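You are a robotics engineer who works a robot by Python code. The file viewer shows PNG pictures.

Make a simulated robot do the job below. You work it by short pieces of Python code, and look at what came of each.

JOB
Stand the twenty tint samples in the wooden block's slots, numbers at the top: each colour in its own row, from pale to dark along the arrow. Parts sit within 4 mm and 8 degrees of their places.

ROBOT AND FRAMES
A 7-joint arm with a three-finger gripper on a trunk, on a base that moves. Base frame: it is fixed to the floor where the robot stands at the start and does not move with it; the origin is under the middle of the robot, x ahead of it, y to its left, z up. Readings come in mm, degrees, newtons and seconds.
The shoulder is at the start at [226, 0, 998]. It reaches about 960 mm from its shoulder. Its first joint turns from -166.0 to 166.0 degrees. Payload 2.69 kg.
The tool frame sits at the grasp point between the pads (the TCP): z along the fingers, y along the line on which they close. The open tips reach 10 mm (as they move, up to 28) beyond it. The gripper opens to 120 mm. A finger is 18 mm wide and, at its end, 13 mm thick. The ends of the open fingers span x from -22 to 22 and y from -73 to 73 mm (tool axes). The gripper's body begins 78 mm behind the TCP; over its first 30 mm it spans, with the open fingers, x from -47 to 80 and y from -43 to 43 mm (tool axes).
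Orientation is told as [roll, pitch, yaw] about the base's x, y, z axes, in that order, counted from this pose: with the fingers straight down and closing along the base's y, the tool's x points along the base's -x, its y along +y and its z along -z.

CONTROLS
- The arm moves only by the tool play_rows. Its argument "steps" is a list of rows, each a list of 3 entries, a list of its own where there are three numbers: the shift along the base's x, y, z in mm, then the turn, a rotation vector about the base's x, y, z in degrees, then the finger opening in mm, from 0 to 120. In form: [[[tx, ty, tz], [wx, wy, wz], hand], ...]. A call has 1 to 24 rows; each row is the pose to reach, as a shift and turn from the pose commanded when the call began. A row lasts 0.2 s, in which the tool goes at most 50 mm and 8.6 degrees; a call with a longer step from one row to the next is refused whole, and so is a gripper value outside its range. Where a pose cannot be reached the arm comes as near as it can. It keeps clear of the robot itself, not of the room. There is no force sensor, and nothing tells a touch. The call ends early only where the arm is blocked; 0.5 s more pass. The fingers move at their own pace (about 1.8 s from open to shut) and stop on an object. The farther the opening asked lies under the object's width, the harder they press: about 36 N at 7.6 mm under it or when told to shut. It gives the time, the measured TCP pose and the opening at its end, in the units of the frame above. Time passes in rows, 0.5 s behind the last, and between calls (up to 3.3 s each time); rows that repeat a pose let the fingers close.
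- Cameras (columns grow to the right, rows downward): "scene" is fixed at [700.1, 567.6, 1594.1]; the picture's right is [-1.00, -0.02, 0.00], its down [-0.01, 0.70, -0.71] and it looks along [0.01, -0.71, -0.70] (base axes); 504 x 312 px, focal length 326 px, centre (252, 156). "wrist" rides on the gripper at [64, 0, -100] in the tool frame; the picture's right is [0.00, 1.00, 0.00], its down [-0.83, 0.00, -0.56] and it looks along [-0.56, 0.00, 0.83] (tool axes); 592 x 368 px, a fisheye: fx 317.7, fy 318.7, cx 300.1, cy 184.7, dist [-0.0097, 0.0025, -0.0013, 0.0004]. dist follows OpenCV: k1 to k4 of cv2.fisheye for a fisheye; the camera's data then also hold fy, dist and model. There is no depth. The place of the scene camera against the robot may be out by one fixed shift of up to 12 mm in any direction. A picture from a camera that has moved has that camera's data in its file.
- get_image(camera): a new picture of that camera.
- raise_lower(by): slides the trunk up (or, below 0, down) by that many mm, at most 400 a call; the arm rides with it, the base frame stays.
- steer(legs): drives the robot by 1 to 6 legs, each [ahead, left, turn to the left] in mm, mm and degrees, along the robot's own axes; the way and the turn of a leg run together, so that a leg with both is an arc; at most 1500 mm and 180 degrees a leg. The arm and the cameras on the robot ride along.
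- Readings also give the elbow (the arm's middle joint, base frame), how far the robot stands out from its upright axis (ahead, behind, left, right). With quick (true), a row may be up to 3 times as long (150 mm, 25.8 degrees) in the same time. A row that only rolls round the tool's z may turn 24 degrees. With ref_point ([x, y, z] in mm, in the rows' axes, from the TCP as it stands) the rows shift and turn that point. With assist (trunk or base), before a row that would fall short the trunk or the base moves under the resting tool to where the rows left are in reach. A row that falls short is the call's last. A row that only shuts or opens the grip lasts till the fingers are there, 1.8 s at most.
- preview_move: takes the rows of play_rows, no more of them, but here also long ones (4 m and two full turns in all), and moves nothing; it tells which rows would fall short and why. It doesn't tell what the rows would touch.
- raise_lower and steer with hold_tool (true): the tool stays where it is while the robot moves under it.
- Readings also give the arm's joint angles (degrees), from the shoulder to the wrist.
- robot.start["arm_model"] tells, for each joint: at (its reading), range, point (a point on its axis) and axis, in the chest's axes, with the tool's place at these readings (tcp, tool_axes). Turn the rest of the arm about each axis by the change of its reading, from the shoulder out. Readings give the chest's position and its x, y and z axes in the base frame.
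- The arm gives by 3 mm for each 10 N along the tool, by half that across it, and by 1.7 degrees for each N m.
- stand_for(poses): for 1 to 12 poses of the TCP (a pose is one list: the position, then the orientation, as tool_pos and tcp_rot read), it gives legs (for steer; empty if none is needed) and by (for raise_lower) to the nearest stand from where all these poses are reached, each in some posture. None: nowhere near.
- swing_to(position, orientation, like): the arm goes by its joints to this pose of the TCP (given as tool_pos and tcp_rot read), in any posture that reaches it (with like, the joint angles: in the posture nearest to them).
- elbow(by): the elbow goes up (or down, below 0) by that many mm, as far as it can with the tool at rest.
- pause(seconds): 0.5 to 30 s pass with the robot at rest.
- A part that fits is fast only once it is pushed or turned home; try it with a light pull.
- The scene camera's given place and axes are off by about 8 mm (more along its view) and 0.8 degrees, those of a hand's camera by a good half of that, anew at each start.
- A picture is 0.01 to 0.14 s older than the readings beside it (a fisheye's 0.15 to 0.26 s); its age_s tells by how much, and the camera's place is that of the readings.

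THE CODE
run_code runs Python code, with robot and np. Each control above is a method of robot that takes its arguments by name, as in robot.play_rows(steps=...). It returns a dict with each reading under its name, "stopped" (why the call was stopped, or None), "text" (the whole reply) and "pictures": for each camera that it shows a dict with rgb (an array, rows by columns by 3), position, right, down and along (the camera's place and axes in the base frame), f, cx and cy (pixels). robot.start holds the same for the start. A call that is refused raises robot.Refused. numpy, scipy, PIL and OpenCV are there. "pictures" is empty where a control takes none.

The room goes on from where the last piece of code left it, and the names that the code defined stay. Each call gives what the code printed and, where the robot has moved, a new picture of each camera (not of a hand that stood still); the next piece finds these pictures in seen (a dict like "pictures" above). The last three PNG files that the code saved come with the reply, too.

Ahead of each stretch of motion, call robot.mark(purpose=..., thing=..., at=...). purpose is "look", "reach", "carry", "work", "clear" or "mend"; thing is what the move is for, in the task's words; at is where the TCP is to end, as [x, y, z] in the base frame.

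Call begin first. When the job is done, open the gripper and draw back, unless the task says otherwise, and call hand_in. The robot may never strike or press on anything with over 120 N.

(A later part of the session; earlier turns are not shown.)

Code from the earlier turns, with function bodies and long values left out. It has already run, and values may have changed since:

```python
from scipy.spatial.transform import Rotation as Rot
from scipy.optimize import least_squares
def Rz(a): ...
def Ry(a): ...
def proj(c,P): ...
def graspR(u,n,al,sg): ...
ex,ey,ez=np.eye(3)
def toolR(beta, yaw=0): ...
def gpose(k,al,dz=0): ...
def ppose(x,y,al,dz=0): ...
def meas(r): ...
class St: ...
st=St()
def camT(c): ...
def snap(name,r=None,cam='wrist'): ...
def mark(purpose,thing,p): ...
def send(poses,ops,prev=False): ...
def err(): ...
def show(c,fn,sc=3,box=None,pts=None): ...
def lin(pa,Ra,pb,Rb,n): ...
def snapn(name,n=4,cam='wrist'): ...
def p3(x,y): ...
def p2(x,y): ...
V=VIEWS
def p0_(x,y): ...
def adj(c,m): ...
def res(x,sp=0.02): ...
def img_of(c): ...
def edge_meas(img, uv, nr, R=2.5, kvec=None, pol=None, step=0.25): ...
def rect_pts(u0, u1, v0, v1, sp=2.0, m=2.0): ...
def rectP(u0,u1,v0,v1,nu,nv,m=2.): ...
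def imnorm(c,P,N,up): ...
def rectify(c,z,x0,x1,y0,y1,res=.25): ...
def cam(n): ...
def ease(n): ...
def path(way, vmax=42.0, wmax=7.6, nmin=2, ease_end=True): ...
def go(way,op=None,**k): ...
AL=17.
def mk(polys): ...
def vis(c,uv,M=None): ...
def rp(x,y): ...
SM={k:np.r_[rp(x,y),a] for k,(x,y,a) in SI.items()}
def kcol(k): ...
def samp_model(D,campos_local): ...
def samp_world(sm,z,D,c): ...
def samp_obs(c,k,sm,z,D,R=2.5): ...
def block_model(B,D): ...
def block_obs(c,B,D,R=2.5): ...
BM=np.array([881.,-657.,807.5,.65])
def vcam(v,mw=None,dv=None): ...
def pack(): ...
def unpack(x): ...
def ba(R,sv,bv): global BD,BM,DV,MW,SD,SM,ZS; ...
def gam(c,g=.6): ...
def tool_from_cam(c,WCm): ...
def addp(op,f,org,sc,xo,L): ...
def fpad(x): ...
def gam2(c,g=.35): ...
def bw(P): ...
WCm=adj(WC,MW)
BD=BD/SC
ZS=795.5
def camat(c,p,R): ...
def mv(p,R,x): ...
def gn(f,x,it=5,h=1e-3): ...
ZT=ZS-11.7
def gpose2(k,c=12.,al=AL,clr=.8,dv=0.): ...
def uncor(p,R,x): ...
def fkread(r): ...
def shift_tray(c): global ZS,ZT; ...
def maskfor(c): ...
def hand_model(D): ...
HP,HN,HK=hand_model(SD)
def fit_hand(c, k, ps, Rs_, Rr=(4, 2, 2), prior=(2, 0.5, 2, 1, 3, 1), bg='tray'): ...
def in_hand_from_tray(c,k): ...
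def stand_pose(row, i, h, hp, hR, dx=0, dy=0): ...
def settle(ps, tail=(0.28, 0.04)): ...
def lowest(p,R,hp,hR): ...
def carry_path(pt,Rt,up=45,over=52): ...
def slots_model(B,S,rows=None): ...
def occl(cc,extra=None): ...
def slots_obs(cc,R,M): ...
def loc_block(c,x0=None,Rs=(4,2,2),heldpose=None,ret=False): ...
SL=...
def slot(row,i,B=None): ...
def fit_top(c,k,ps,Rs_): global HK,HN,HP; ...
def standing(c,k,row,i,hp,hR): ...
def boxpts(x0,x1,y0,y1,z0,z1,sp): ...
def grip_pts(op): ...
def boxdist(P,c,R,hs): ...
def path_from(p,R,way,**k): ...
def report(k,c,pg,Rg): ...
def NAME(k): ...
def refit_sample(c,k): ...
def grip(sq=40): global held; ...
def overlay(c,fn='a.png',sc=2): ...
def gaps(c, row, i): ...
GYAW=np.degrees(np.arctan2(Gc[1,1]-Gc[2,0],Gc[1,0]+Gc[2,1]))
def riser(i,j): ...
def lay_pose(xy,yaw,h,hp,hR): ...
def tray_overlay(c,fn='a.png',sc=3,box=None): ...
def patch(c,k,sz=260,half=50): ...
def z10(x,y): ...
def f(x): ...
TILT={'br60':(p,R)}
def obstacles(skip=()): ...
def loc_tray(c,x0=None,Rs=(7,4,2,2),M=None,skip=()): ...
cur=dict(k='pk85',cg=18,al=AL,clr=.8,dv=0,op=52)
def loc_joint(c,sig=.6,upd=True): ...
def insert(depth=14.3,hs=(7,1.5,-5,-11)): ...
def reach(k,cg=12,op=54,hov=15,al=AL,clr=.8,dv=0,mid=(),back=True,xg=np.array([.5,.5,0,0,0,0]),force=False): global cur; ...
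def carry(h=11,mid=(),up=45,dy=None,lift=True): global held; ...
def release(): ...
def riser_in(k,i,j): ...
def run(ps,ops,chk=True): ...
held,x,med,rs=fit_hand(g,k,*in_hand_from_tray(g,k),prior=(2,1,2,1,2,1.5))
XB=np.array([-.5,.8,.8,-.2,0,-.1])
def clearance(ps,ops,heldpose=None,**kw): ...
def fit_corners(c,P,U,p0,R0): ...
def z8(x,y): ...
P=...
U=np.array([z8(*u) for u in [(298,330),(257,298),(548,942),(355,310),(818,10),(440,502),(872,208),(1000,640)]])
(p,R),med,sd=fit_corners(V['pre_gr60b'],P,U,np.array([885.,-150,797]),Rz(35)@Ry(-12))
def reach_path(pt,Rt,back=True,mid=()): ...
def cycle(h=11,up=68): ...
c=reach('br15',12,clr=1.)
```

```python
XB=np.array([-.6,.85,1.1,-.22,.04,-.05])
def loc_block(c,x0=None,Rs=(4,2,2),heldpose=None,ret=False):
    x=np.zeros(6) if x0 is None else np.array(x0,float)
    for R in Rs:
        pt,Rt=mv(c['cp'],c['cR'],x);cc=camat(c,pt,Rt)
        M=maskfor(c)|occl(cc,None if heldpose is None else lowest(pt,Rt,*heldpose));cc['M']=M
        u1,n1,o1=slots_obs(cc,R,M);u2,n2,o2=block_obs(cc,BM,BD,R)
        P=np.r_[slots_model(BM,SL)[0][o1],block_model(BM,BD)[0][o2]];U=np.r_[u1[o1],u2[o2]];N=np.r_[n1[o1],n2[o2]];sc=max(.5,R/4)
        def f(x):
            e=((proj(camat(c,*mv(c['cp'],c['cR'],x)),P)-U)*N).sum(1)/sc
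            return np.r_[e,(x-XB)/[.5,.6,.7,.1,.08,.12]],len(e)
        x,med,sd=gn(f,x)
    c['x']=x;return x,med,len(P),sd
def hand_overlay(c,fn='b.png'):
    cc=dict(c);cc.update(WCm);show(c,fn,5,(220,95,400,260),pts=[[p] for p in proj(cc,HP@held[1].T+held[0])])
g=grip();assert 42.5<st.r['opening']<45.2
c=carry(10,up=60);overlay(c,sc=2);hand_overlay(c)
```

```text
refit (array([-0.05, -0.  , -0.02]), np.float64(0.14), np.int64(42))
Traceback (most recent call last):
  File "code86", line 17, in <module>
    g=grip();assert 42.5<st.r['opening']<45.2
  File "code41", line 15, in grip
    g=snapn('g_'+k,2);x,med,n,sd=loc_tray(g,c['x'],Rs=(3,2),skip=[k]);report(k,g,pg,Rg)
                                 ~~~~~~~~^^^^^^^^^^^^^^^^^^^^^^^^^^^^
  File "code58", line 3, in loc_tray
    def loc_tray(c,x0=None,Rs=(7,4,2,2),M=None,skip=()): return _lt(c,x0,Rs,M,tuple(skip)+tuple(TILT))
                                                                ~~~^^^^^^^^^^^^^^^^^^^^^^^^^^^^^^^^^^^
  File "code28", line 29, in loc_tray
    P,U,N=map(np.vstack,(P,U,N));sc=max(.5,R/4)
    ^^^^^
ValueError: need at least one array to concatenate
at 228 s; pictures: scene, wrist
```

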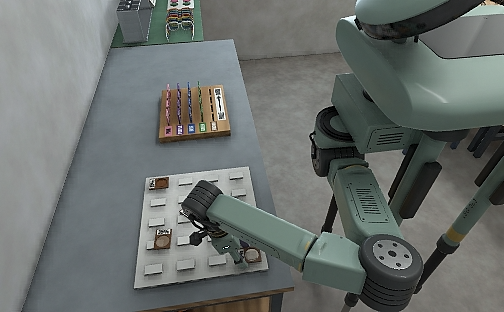

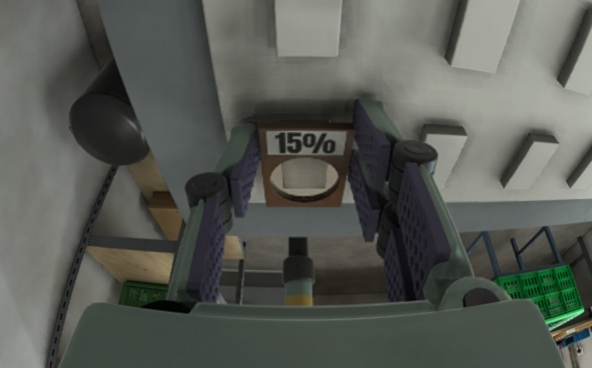

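```python
def after_grip(k):
    global held
    g=V['g_'+k];g['x']=V['pre_'+k]['x']
    held,x,med,rs=fit_hand(g,k,*in_hand_from_tray(g,k),prior=(2,1,2,1,1,1.5));print('op',st.r['opening'],'hand',held[0].round(1),x.round(2),round(med,2),rs.round(2))
after_grip('br15');assert 42.5<st.r['opening']<45.2
c=carry(10,up=60);overlay(c,sc=2);hand_overlay(c)
```

```text
op 44.0 hand [-18.5  -0.3  29.9] [-0.68 -0.27  1.09  0.28 -0.37  0.72] 0.11 [-0.02  0.04   nan  0.2    nan]
clear {} 20
Traceback (most recent call last):
  File "code87", line 7, in <module>
    c=carry(10,up=60);overlay(c,sc=2);hand_overlay(c)
  File "code62", line 18, in carry
    if 'every row' not in t: raise RuntimeError(t)
                             ^^^^^^^^^^^^^^^^^^^^^
RuntimeError: would fall short: row 7, 8, 9, 10, 11, 12, 13, 14, 15, 16, 17, 18, 19 (row 7: joint 4 at its end (1 is at the shoulder); short by 40.0 mm and 6.0 degrees; another posture of the arm reaches the last pose; with assist the robot looks for a place from which the rows are in reach)
at 228 s; pictures: scene, wrist
```

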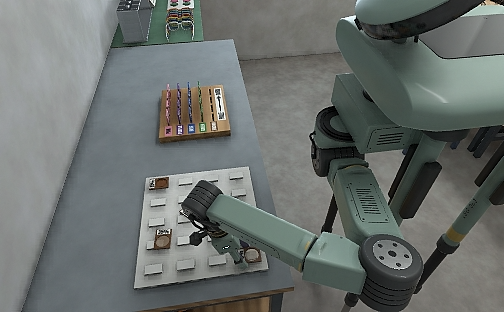

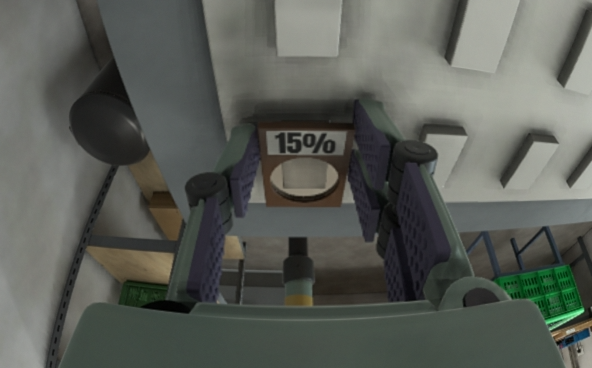

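```python
c=carry(10,up=55,mid=[(np.array([825.,-190,895]),toolR(6))]);overlay(c,sc=2);hand_overlay(c)
```

```text
clear {} 20
t 232.0 op 44.0 inhand shift [ 0.87 -0.07 -1.56  0.3   0.48  0.12] 0.19 [ 0.02  0.26 -0.23 -0.45 -0.18]
off [-0.79 -0.34  0.93 -0.28  0.04 -0.26] 0.15 230 [0.08 0.12 0.14] read [ 0.06 -0.22 -0.43] [-0.05 -0.   -0.18] [36.3, 116.2, 119.5, 112.3, 119.3, 113.6, -142.4]
at 232 s; pictures: scene, wrist, a.png, b.png
```

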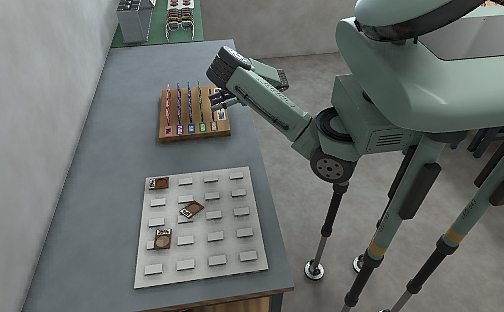

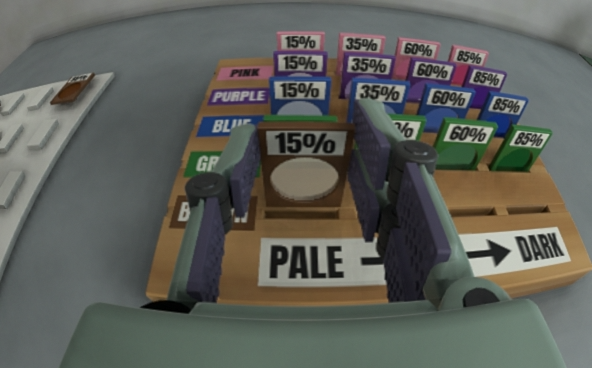

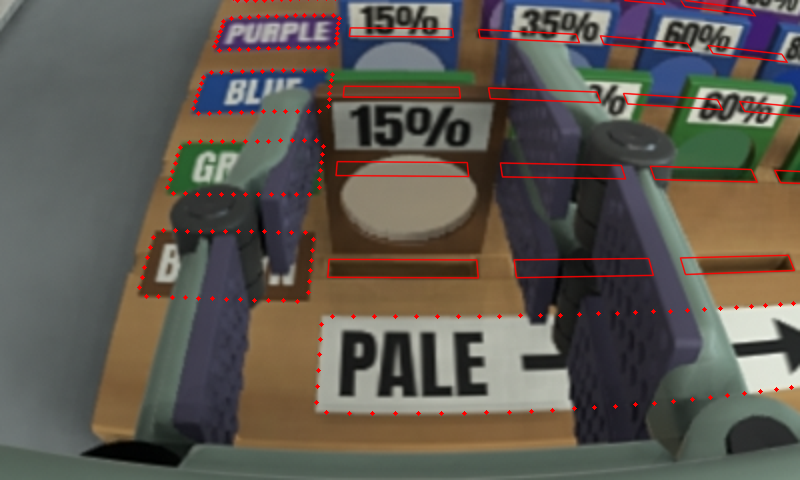

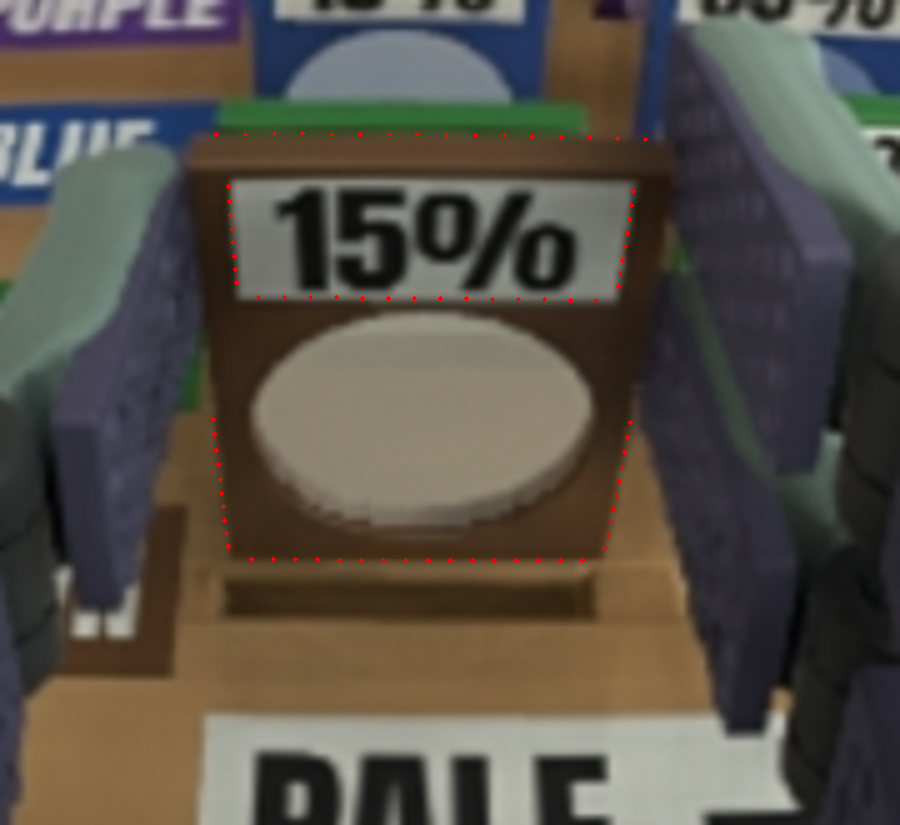

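```python
c=V['h_br15'];c['x'][1]+=.3;cur['dy']=0.
print(send([uncor(*stand_pose('br',0,h,*held),c['x']) for h in (5,-15)]+[(stand_pose('br',0,-15,*held)[0]+[-23,0,22],st.R),(stand_pose('br',0,-15,*held)[0]+[-26,18,64],st.R)],40,True))
insert(14.3,(6.5,1.5,-5,-11));c=release();show(c,'a.png',2,(0,0,592,300))
print(SM['br35'],riser_in('br35',1,1))
for cc_ in (10,12):
    g=gpose2('br35',cc_,clr=1.);print(cc_,clearance([g],54,start=(g[0]+[0,0,15],g[1]),lim=6),clearance([g],44,start=g,lim=6,sub=1))
```

```text
every row is in reach
t 233.4 op 44.0 bottom edge [ -0.1    0.87 -12.97] off [-0.9   0.6   2.26 -0.09  0.05 -0.15] 0.15 226 slip px [0.44, 0.07] read [-0.26  0.78  0.29] [ 0.2   0.02 -0.05]
released 234.0 49.2 off [-0.87  0.55  0.88]  y [array([0.74, 0.32])] label dz -0.43
[965.353 -65.337 -94.736] [[-26.59   42.2  ]
 [ -2.657  43.985]
 [  0.616   0.107]
 [-23.317  -1.678]]
10 {'br35': (5.0, 0), 'tray': (1.8, 0), 'riser0,1': (5.1, 0)} {'tray': (1.0, 0), 'br35': (-0.0, 0), 'riser0,1': (5.2, 0)}
12 {'br35': (5.0, 0), 'tray': (1.8, 0), 'riser0,1': (4.5, 0)} {'tray': (1.0, 0), 'br35': (-0.0, 0), 'riser0,1': (4.7, 0)}
at 234 s; pictures: scene, wrist, a.png
```

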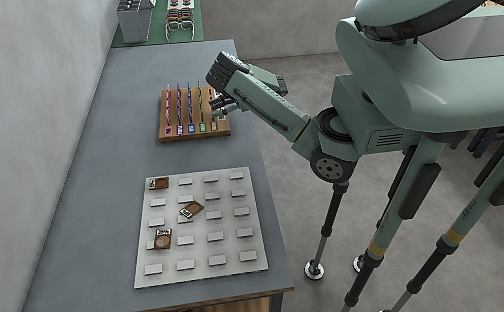

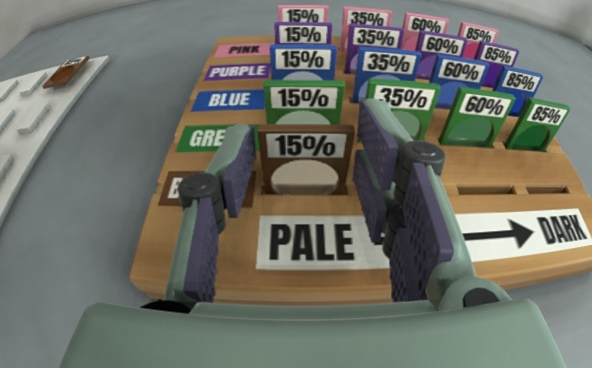

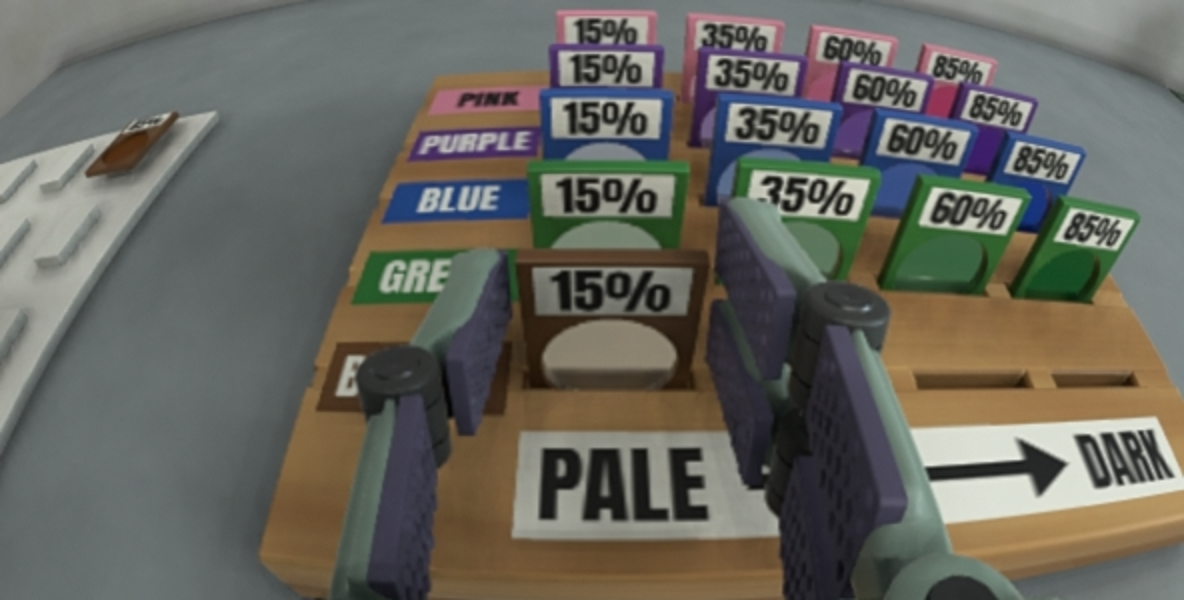

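```python
c=reach('br35',11,clr=1.,dv=.5,xg=np.zeros(6));tray_overlay(c,'a.png',2)
```

```text
clear {'br@0': (2.2, 0)} 24
t 239.0 off [-0.65 -1.08  0.43  0.27  0.05 -0.07] 0.21 {} read [0.2  0.82 1.31] [ 0.11  0.09 -0.13] [-49.9, 103.8, 90.4, 109.2, 87.1, 99.0, 36.7]
br35 true-goal [-1.1 -1.2 15.4] [ 0.3  0.1 -0.7]
down {'tray': (1.8, 0)} shut {}
at 239 s; pictures: scene, wrist, a.png
```

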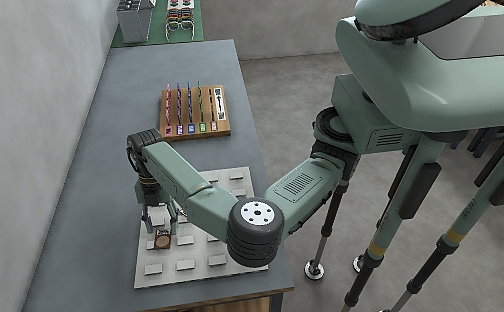

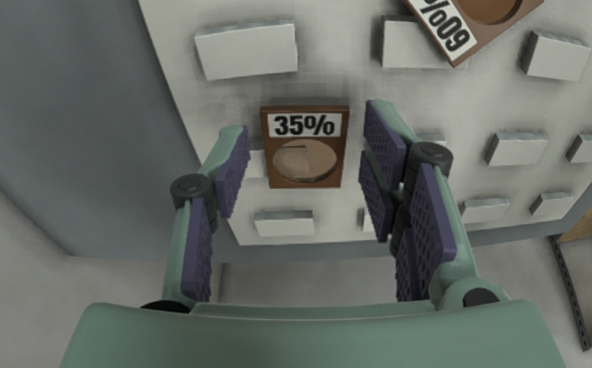

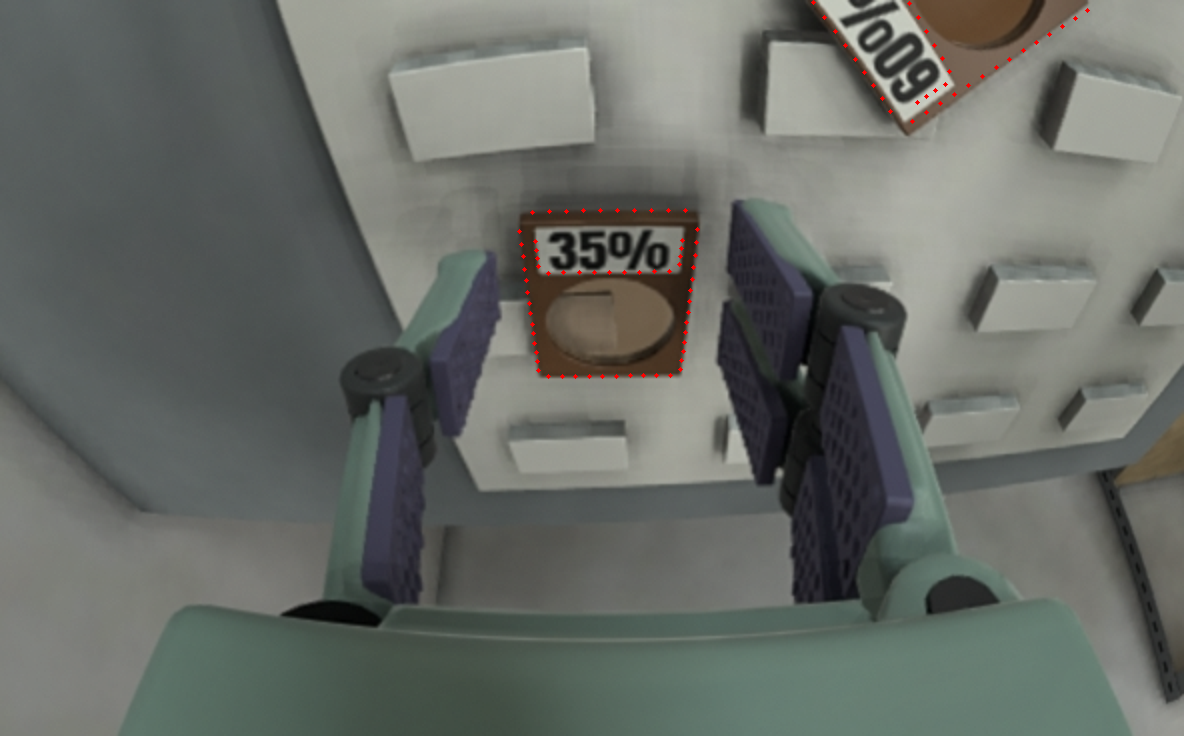

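```python
def grip(sq=40):
    k=cur['k'];c=V['pre_'+k]
    pg,Rg=gpose2(k,cur['cg'],cur['al'],cur['clr'],cur['dv']);p,R=uncor(pg,Rg,c['x']);op=st.op
    r=send([(p+[0,0,6],R),(p+[0,0,1],R),(p,R),(p,R)],[op,op,op,sq]);g=snapn('g_'+k,3);after_grip(k);return g
g=grip();assert 42.5<st.r['opening']<45.2
c=carry(11,up=68);snap('sh_br35',cam='scene');overlay(c,sc=2);hand_overlay(c);print(held[0])
```

```text
op 44.0 hand [-19.8  -0.1  29.8] [-1.05 -0.61  0.69 -0.22  0.05  0.03] 0.17 [ 0.01  0.17 -0.19 -0.35 -0.07]
clear {'br@0': (7.3, 22)} 23
t 245.3 op 44.0 inhand shift [ 0.11 -0.05 -0.94  0.4  -0.26  0.21] 0.26 [-0.03  0.29 -0.34 -0.38 -0.15]
off [-0.92  0.55  1.1  -0.32  0.11 -0.22] 0.13 200 [0.08 0.16 0.12] read [ 0.42 -1.19 -0.83] [-0.05 -0.01 -0.28] [40.9, 110.6, 117.4, 99.3, 123.9, 114.0, -133.2]
[-19.693  -0.159  28.82 ]
at 245 s; pictures: scene, wrist, a.png, b.png
```

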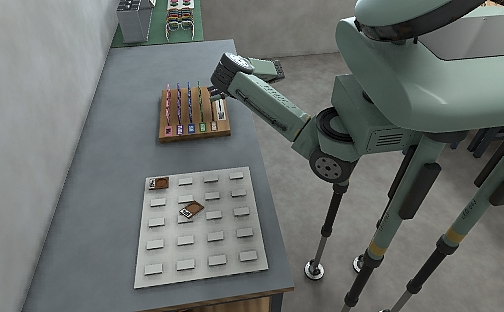

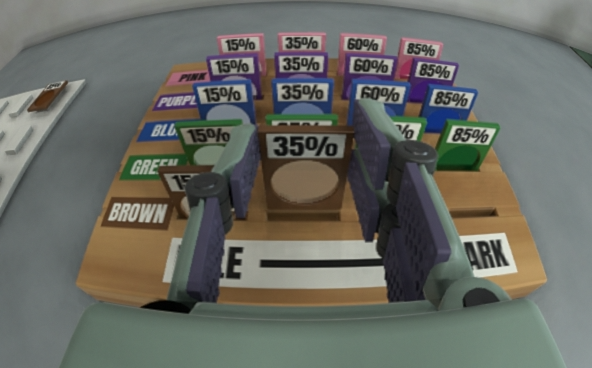

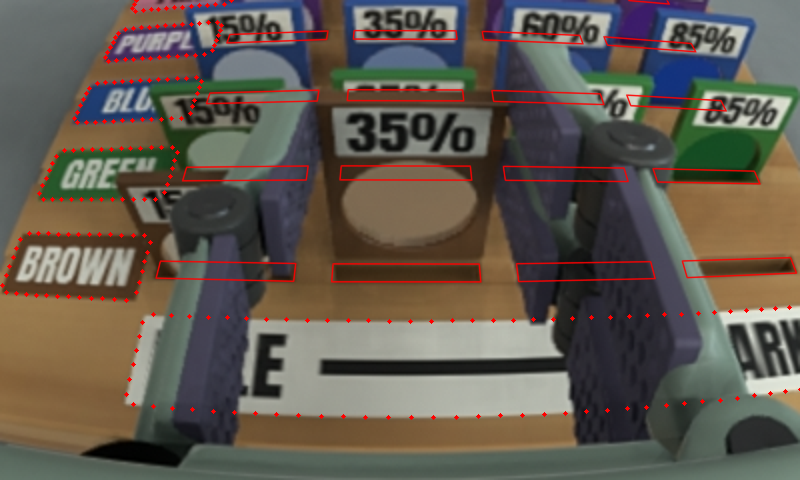

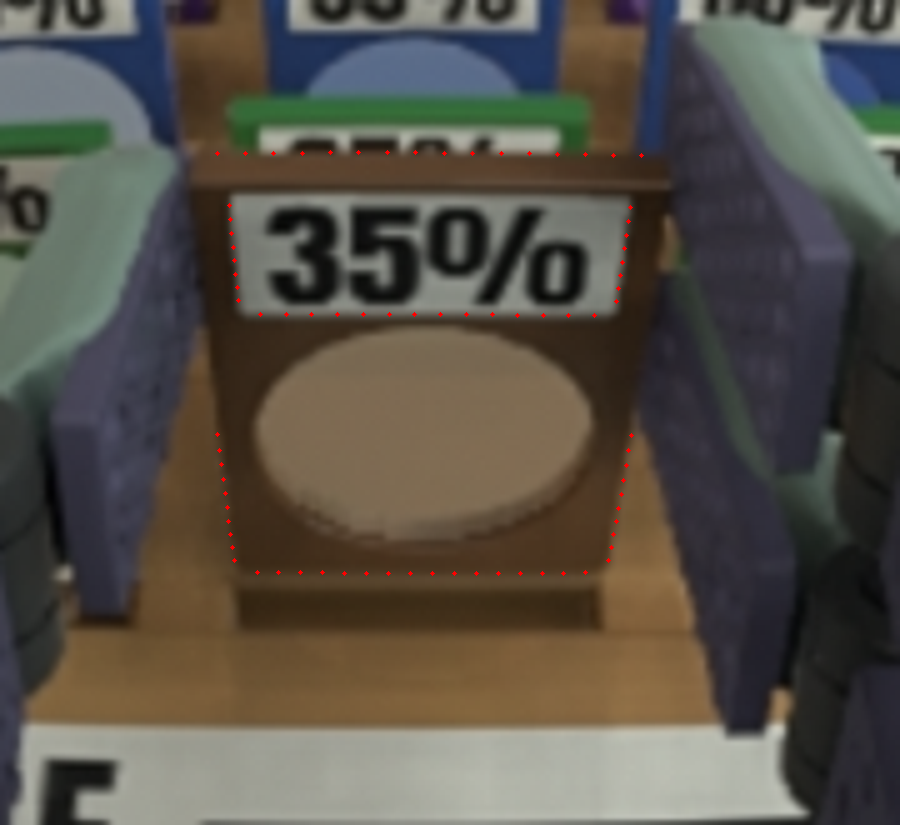

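```python
c=V['h_br35'];t=send([uncor(*stand_pose('br',1,h,*held),c['x']) for h in (5,-15)],40,True);print(t);assert 'every row' in t
insert(14.3,(6.5,1.5,-5,-11));c=release();show(c,'a.png',2,(0,0,592,300))
show(V['pre_br35'],'b.png',8,(370,0,560,90));show(V['g_br35'],'c.png',8,(370,0,580,100))
```

```text
every row is in reach
t 246.6 op 44.0 bottom edge [ -0.11   0.14 -11.68] off [-1.16  0.84  3.67 -0.13 -0.01 -0.06] 0.11 178 slip px [0.39, 0.39] read [1.32 0.27 0.75] [ 0.07 -0.28 -0.13]
released 247.2 47.1 off [-0.24  0.58  0.7 ] gaps 1.04 0.59 y [array([ 0.42, -0.13]), array([1.5 , 0.19])] label dz -0.71
at 247 s; pictures: scene, wrist, a.png, b.png, c.png
```

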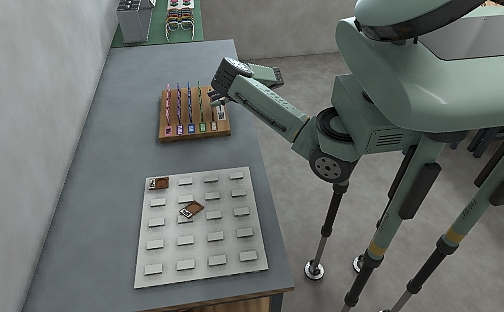

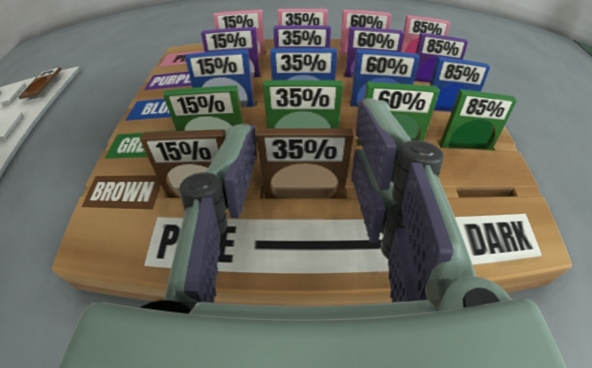

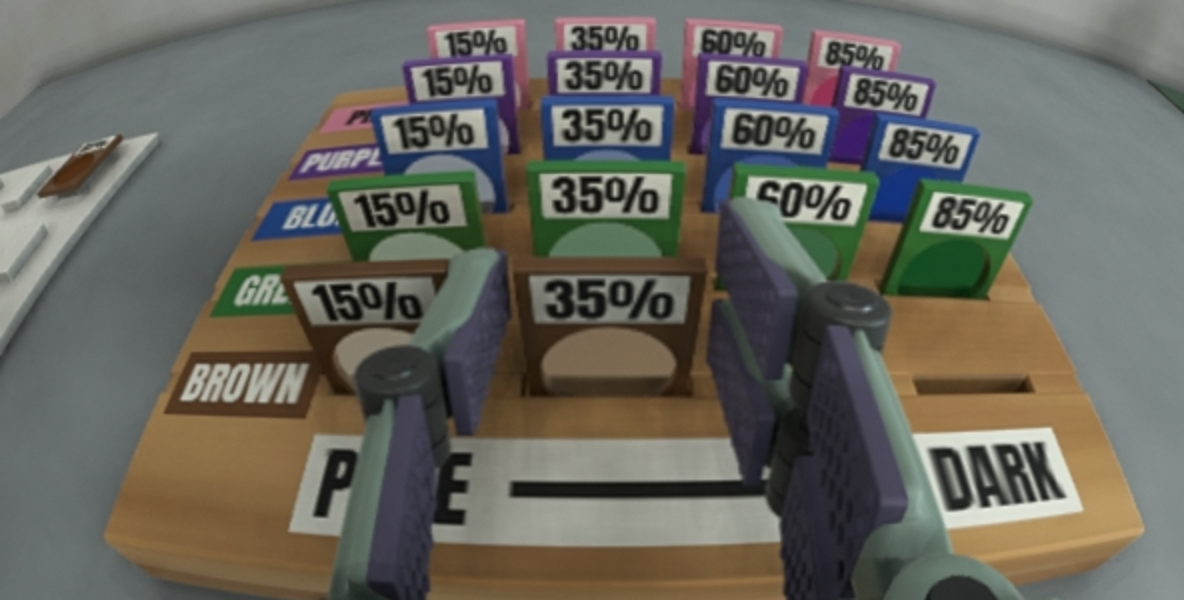

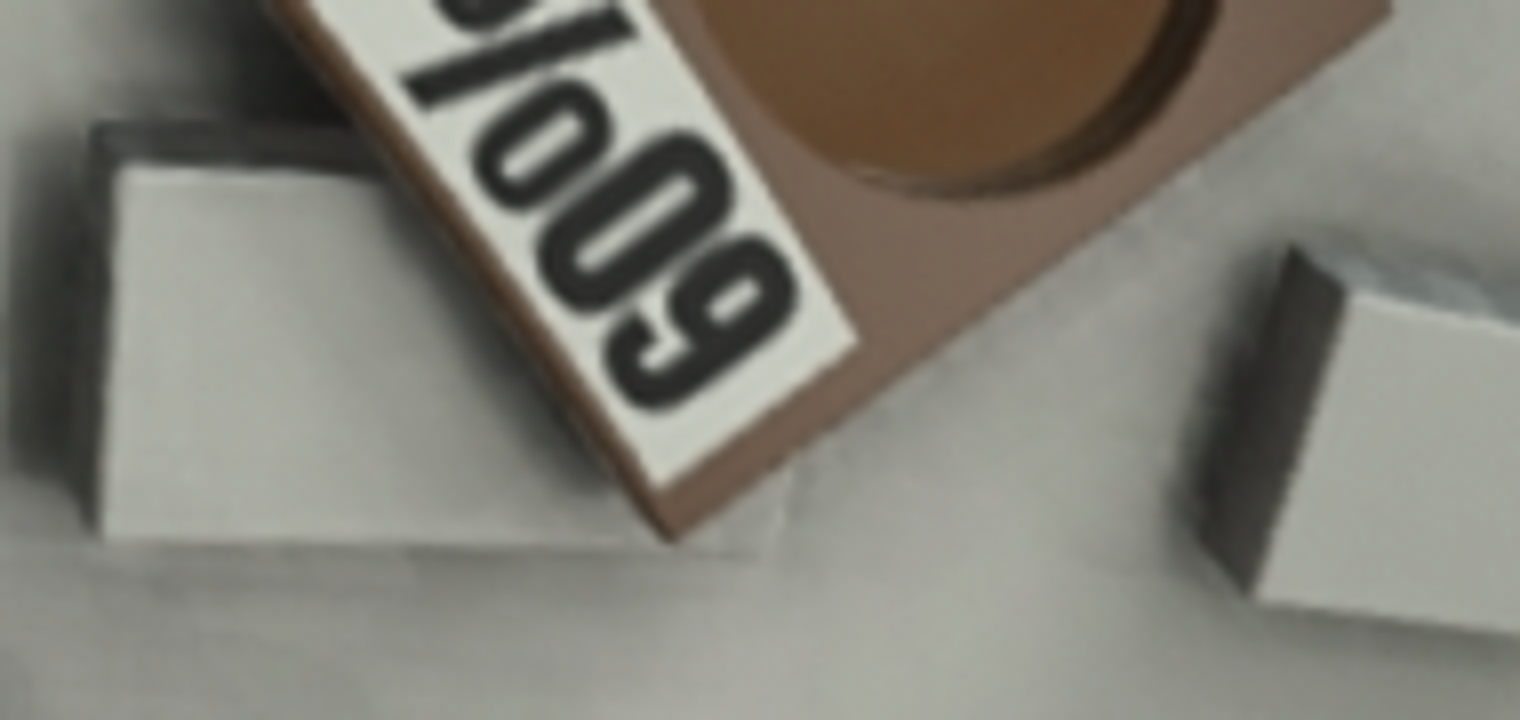

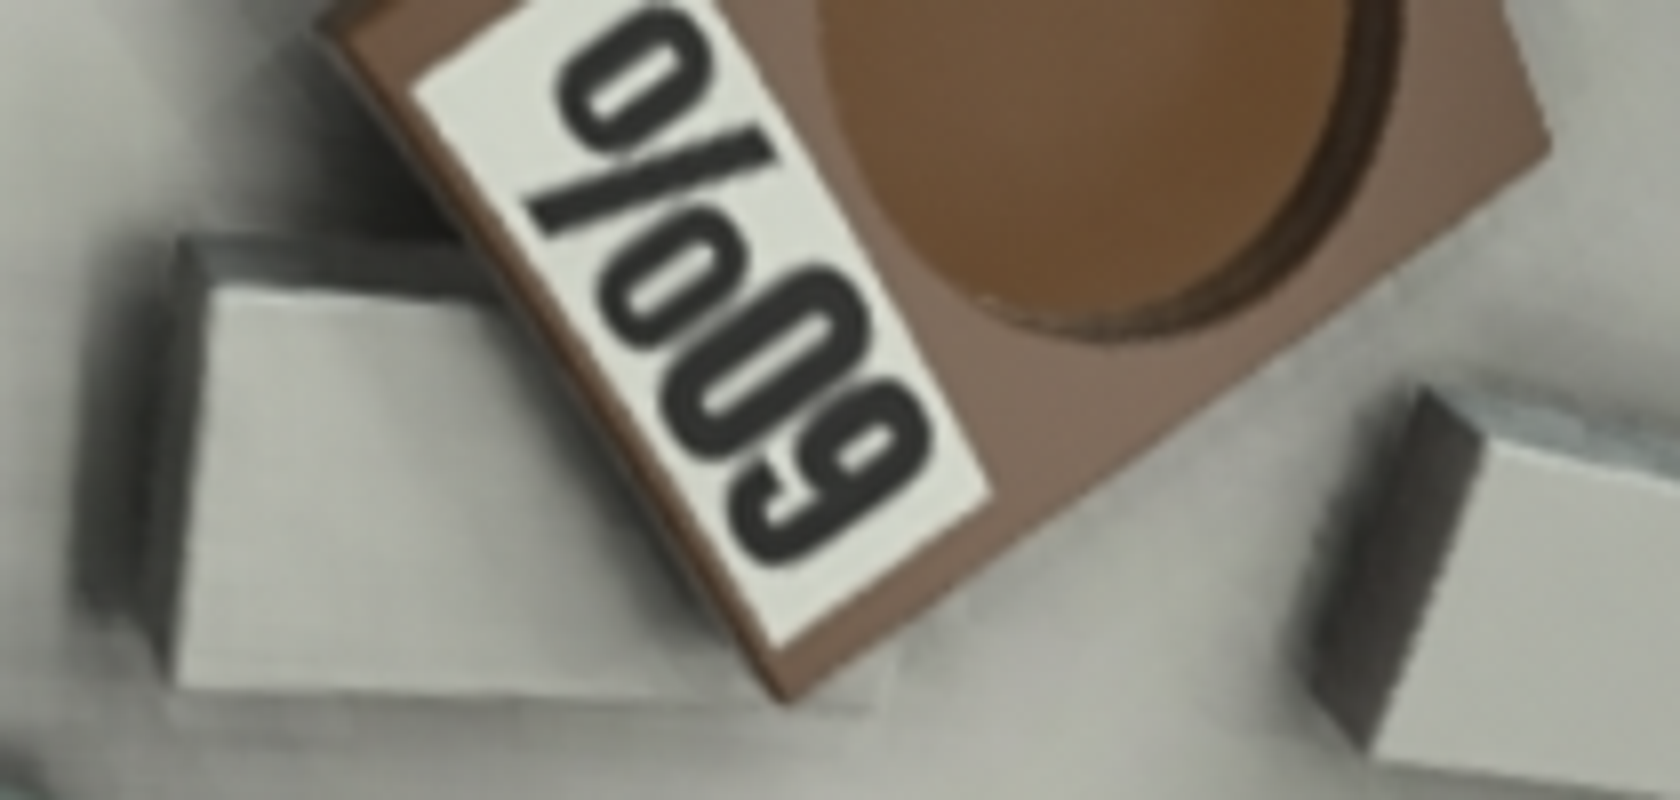

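```python
def zz(x0,y0,sc): return lambda x,y: np.array([x0+x/sc-.5,y0+y/sc-.5])
zb=zz(370,0,8)
OBS60=[('pre_gr60b',P,U),
('pre_br35',np.array([[30,21.9,0],[28.9,18.13,0],[12.95,18.13,0],[-30,21.9,0]]),np.array([zb(*u) for u in [(675,545),(660,488),(860,340),(1395,10)]])),
('g_br35',np.array([[30,21.9,0],[28.9,18.13,0],[12.95,18.13,0],[-30,21.9,0],[28.9,-18.13,0],[30,-21.9,0]]),np.array([zb(*u) for u in [(790,705),(776,650),(995,492),(1552,148),(410,88),(335,42)]]))]
p0,R0=TILT['br60']
def f(z):
    p,R=mv(p0,R0,z[:6]);e=[]
    for j,(v,P_,U_) in enumerate(OBS60):
        c=V[v];cc=camat(c,*mv(c['cp'],c['cR'],c['x']+z[6+6*j:12+6*j]));e.append(((proj(cc,P_@R.T+p)-U_)/.4).ravel())
    e=np.concatenate(e);return np.r_[e,z[6:]/np.tile([.7,.7,.5,.15,.15,.15],3)],len(e)
z,med,sd=gn(f,np.zeros(24),8);p,R=mv(p0,R0,z[:6]);print(p,Rot.from_matrix(R).as_euler('ZYX',degrees=True),med,sd[:6]);print(z[6:].reshape(3,6))
print((np.array([[a*30,b*22,-4] for a in(1,-1) for b in(1,-1)])@R.T+p)-[0,0,ZT])
TILT['br60']=(p,R);SM['br60']=np.r_[p[:2],np.degrees(np.arctan2(R[1,0],R[0,0]))]
C=np.array([[a*22,b*12,0] for a,b in((1,1),(1,-1),(-1,-1),(-1,1))])@Rz(GYAW).T+np.r_[riser(0,0),ZS-3.9];print((C-p)@R)
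def gpose3(pR,c=12.,al=AL,d=2.5,dv=0.):
    # grip in the sample's own frame; d: how far the tip plane reaches past the mid-plane on the tool's axis
    p,Q=pR;R=graspR(Q[:,0],Q[:,2],al,1);return p+Q@[30-c,dv,-2]-(27.8-d)*R[:,2],R
for al in (14,17):
  for cc_ in (8,12,16,19):
    for d in (1.,2.5):
        g=gpose3(TILT['br60'],cc_,al,d);print(al,cc_,d,clearance([g],54,start=(g[0]+[0,0,15],g[1]),lim=4),clearance([g],44,start=g,lim=4,sub=1,skip=('br60',)))
```

```text
[ 885.189 -154.266  795.237] [39.846 -6.16   6.601] 0.32709775481595926 [0.455 0.441 0.461 0.319 0.279 0.158]
[[-0.433  0.574  0.005  0.043 -0.008 -0.003]
 [ 0.444  0.234 -0.075  0.013 -0.019 -0.022]
 [-0.011 -0.808  0.07  -0.046  0.027  0.065]]
[[ 893.91  -117.924   10.143]
 [ 922.332 -151.134    5.114]
 [ 848.11  -156.146    3.704]
 [ 876.532 -189.356   -1.325]]
[[ 57.647   3.639  -7.252]
 [ 42.208 -14.348  -3.493]
 [  8.852  14.346  -3.189]
 [ 24.291  32.333  -6.948]]
14 8 1.0 {'tray': (1.0, 0), 'riser0,-1': (1.0, 0), 'riser0,0': (2.7, 0)} {'tray': (0.8, 0), 'riser0,0': (1.3, 0)}
14 8 2.5 {'riser0,-1': (1.0, 0), 'tray': (-0.4, 0), 'riser0,0': (1.2, 0)} {'tray': (-0.7, 0), 'riser0,0': (-0.2, 0)}
14 12 1.0 {'riser0,-1': (-1.3, 0), 'tray': (0.6, 0), 'riser0,0': (2.2, 0)} {'tray': (0.4, 0), 'riser0,-1': (2.2, 0), 'riser0,0': (0.8, 0)}
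14 12 2.5 {'riser0,-1': (-1.6, 0), 'tray': (-0.9, 0), 'riser0,0': (0.7, 0)} {'tray': (-1.1, 0), 'table': (3.9, 0), 'riser0,-1': (2.1, 0), 'riser0,0': (-0.6, 0)}
14 16 1.0 {'riser0,-1': (-2.1, 0), 'tray': (0.2, 0), 'riser0,0': (1.8, 0)} {'tray': (-0.1, 0), 'riser0,-1': (-0.4, 0), 'riser0,0': (0.4, 0)}
14 16 2.5 {'tray': (-1.3, 0), 'riser0,-1': (-3.2, 0), 'table': (3.7, 0), 'riser0,0': (0.3, 0)} {'tray': (-1.5, 0), 'table': (3.5, 0), 'riser0,-1': (-0.4, 0), 'riser0,0': (-1.1, 0)}
14 19 1.0 {'riser0,-1': (-2.4, 0), 'tray': (-0.1, 0), 'riser0,0': (1.5, 0)} {'tray': (-0.4, 0), 'riser0,-1': (-2.3, 0), 'riser0,0': (0.1, 0)}
14 19 2.5 {'tray': (-1.6, 0), 'riser0,-1': (-3.9, 0), 'table': (3.4, 0), 'riser0,0': (0.3, 0)} {'tray': (-1.9, 0), 'table': (3.1, 0), 'riser0,-1': (-2.4, 0), 'riser0,0': (-1.4, 0)}
17 8 1.0 {'tray': (-0.1, 0), 'riser0,-1': (1.0, 0), 'riser0,0': (2.2, 0)} {'tray': (-0.3, 0), 'riser0,0': (0.8, 0)}
17 8 2.5 {'tray': (-1.6, 0), 'riser0,-1': (0.9, 0), 'table': (3.4, 0), 'riser0,0': (0.7, 0)} {'tray': (-1.8, 0), 'table': (3.2, 0), 'riser0,0': (-0.7, 0)}
17 12 1.0 {'tray': (-0.5, 0), 'riser0,-1': (-0.1, 0), 'riser0,0': (1.8, 0)} {'tray': (-0.8, 0), 'riser0,-1': (2.1, 0), 'riser0,0': (0.4, 0)}
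17 12 2.5 {'tray': (-2.0, 0), 'riser0,-1': (-1.6, 0), 'table': (3.0, 0), 'riser0,0': (0.3, 0)} {'tray': (-2.2, 0), 'table': (2.8, 0), 'riser0,-1': (2.1, 0), 'riser0,0': (-1.1, 0)}
17 16 1.0 {'riser0,-1': (-1.1, 0), 'tray': (-0.9, 0), 'riser0,0': (1.3, 0)} {'tray': (-1.2, 0), 'table': (3.8, 0), 'riser0,-1': (-0.4, 0), 'riser0,0': (-0.0, 0)}
17 16 2.5 {'tray': (-2.4, 0), 'riser0,-1': (-2.2, 0), 'table': (2.6, 0), 'riser0,0': (-0.1, 0)} {'tray': (-2.6, 0), 'table': (2.4, 0), 'riser0,-1': (-0.5, 0), 'riser0,0': (-1.5, 0)}
17 19 1.0 {'tray': (-1.3, 0), 'riser0,-1': (-2.0, 0), 'table': (3.7, 0), 'riser0,0': (1.0, 0)} {'tray': (-1.5, 0), 'table': (3.5, 0), 'riser0,-1': (-1.1, 0), 'riser0,0': (-0.4, 0)}
17 19 2.5 {'br60': (3.9, 0), 'tray': (-2.7, 0), 'riser0,-1': (-2.9, 0), 'table': (2.3, 0), 'riser0,0': (0.4, 0)} {'tray': (-3.0, 0), 'table': (2.0, 0), 'riser0,-1': (-2.4, 0), 'riser0,0': (-1.8, 0)}
at 247 s; pictures: none, as the robot has not moved
```

```python
def rest60(x,y,yaw):
    rc=Rz(GYAW)@[-22,-12,0]+np.r_[riser(0,0),ZS-3.9];ed=Rz(GYAW)@ex
    def f(z):
        p=np.array([x,y,z[0]]);R=Rot.from_euler('ZYX',[yaw,z[1],z[2]],degrees=True).as_matrix()
        a=R.T@(rc-p);b=R.T@ed;t=(30-a[0])/b[0]
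        return [(p+R@[-30,-22,-3.9])[2]-ZT,a[2]+3.9,(a+t*b)[2]+3.9]
    z=least_squares(f,[796,-6,6]).x;return np.array([x,y,z[0]]),Rot.from_euler('ZYX',[yaw,z[1],z[2]],degrees=True).as_matrix()
TILT['br60']=rest60(*SM['br60']);print(TILT['br60'][0],Rot.from_matrix(TILT['br60'][1]).as_euler('ZYX',degrees=True))
for al,cc_,d in ((15,8,2.),(14,8,2.),(15,7,2.),(14,9,2.)):
    g=gpose3(TILT['br60'],cc_,al,d);print(al,cc_,d,clearance([g],51,start=(g[0]+[0,0,19],g[1]),lim=4),clearance([g],44,start=g,lim=4,sub=1,skip=('br60',)))
pg,Rg=gpose3(TILT['br60'],8,14.5,2.);hh=(Rg.T@(TILT['br60'][0]-pg),Rg.T@TILT['br60'][1])
ps=reach_path(pg+[0,0,19],Rg);print(len(ps),clearance(ps,52,lim=12))
Pp=[stand_pose('br',2,h,*hh) for h in (62,10,-16)]
print(send(ps[::2]+[(pg,Rg),(pg+[0,0,60],Rg),(stand_pose('br',0,62,*hh)[0]+[-10,45,0],toolR(60))]+Pp,52,True))
```

```text
[ 885.189 -154.266  796.089] [39.846 -5.522  6.47 ]
15 8 2.0 {'br60': (3.0, 0), 'tray': (0.1, 0), 'riser0,-1': (2.1, 0), 'riser0,0': (1.6, 0)} {'tray': (-0.1, 0), 'riser0,0': (0.6, 0)}
14 8 2.0 {'br60': (3.0, 0), 'tray': (0.4, 0), 'riser0,-1': (2.1, 0), 'riser0,0': (1.7, 0)} {'tray': (0.2, 0), 'riser0,0': (0.7, 0)}
15 7 2.0 {'br60': (3.0, 0), 'tray': (0.2, 0), 'riser0,-1': (2.7, 0), 'riser0,0': (1.6, 0)} {'tray': (-0.0, 0), 'riser0,0': (0.7, 0)}
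14 9 2.0 {'br60': (3.0, 0), 'tray': (0.3, 0), 'riser0,-1': (1.4, 0), 'riser0,0': (1.6, 0)} {'tray': (0.2, 0), 'riser0,0': (0.6, 0)}
20 {'br@0': (-1.6, 0), 'br@1': (3.0, 0)}
every row is in reach
at 248 s; pictures: scene, wrist
```

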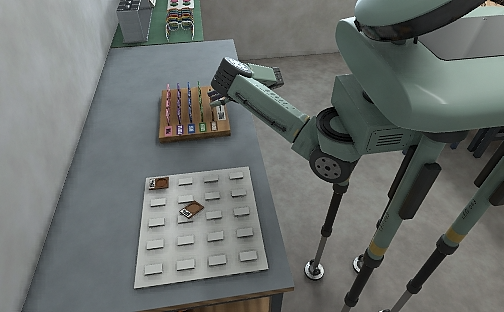

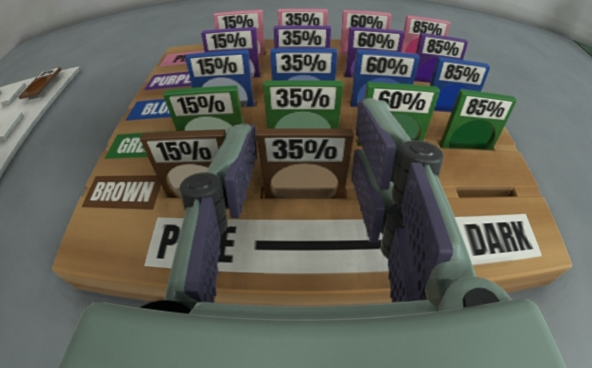

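```python
pg,Rg=gpose3(TILT['br60'],8,14,1.7);ps=reach_path(pg+[0,0,19],Rg);n0=cur['npre'];ops=[st.op]*n0+[52]*(len(ps)-n0);print(clearance(ps,ops,lim=12))
mark('reach',NAME('br60'),pg);r=run(ps,ops);cur=dict(k='br60')
c=snapn('pre_br60',5);c['x']=np.zeros(6);print(err())
def ov60(c,fn='a.png'):
    cc=camat(c,*mv(c['cp'],c['cR'],c['x']));p,R=TILT['br60'];pts=[[q] for q in proj(cc,HP@R.T+p)]
    for i in(-2,-1,0,1):
        for j in(-2,-1,0,1,2):
            C=np.array([[a*22,b*12,0] for a,b in((1,1),(1,-1),(-1,-1),(-1,1))])@Rz(GYAW).T+np.r_[riser(i,j),ZS-3.9]
            if ((C-cc['position'])@cc['along']).min()>20: pts.append(proj(cc,C))
    show(c,fn,3,pts=pts)
ov60(c)
```

```text
{'br@0': (0.1, 0), 'br@1': (0.8, 0)}
(array([0.38, 0.21, 0.92]), array([-0.02, -0.14, -0.21]))
at 252 s; pictures: scene, wrist, a.png
```

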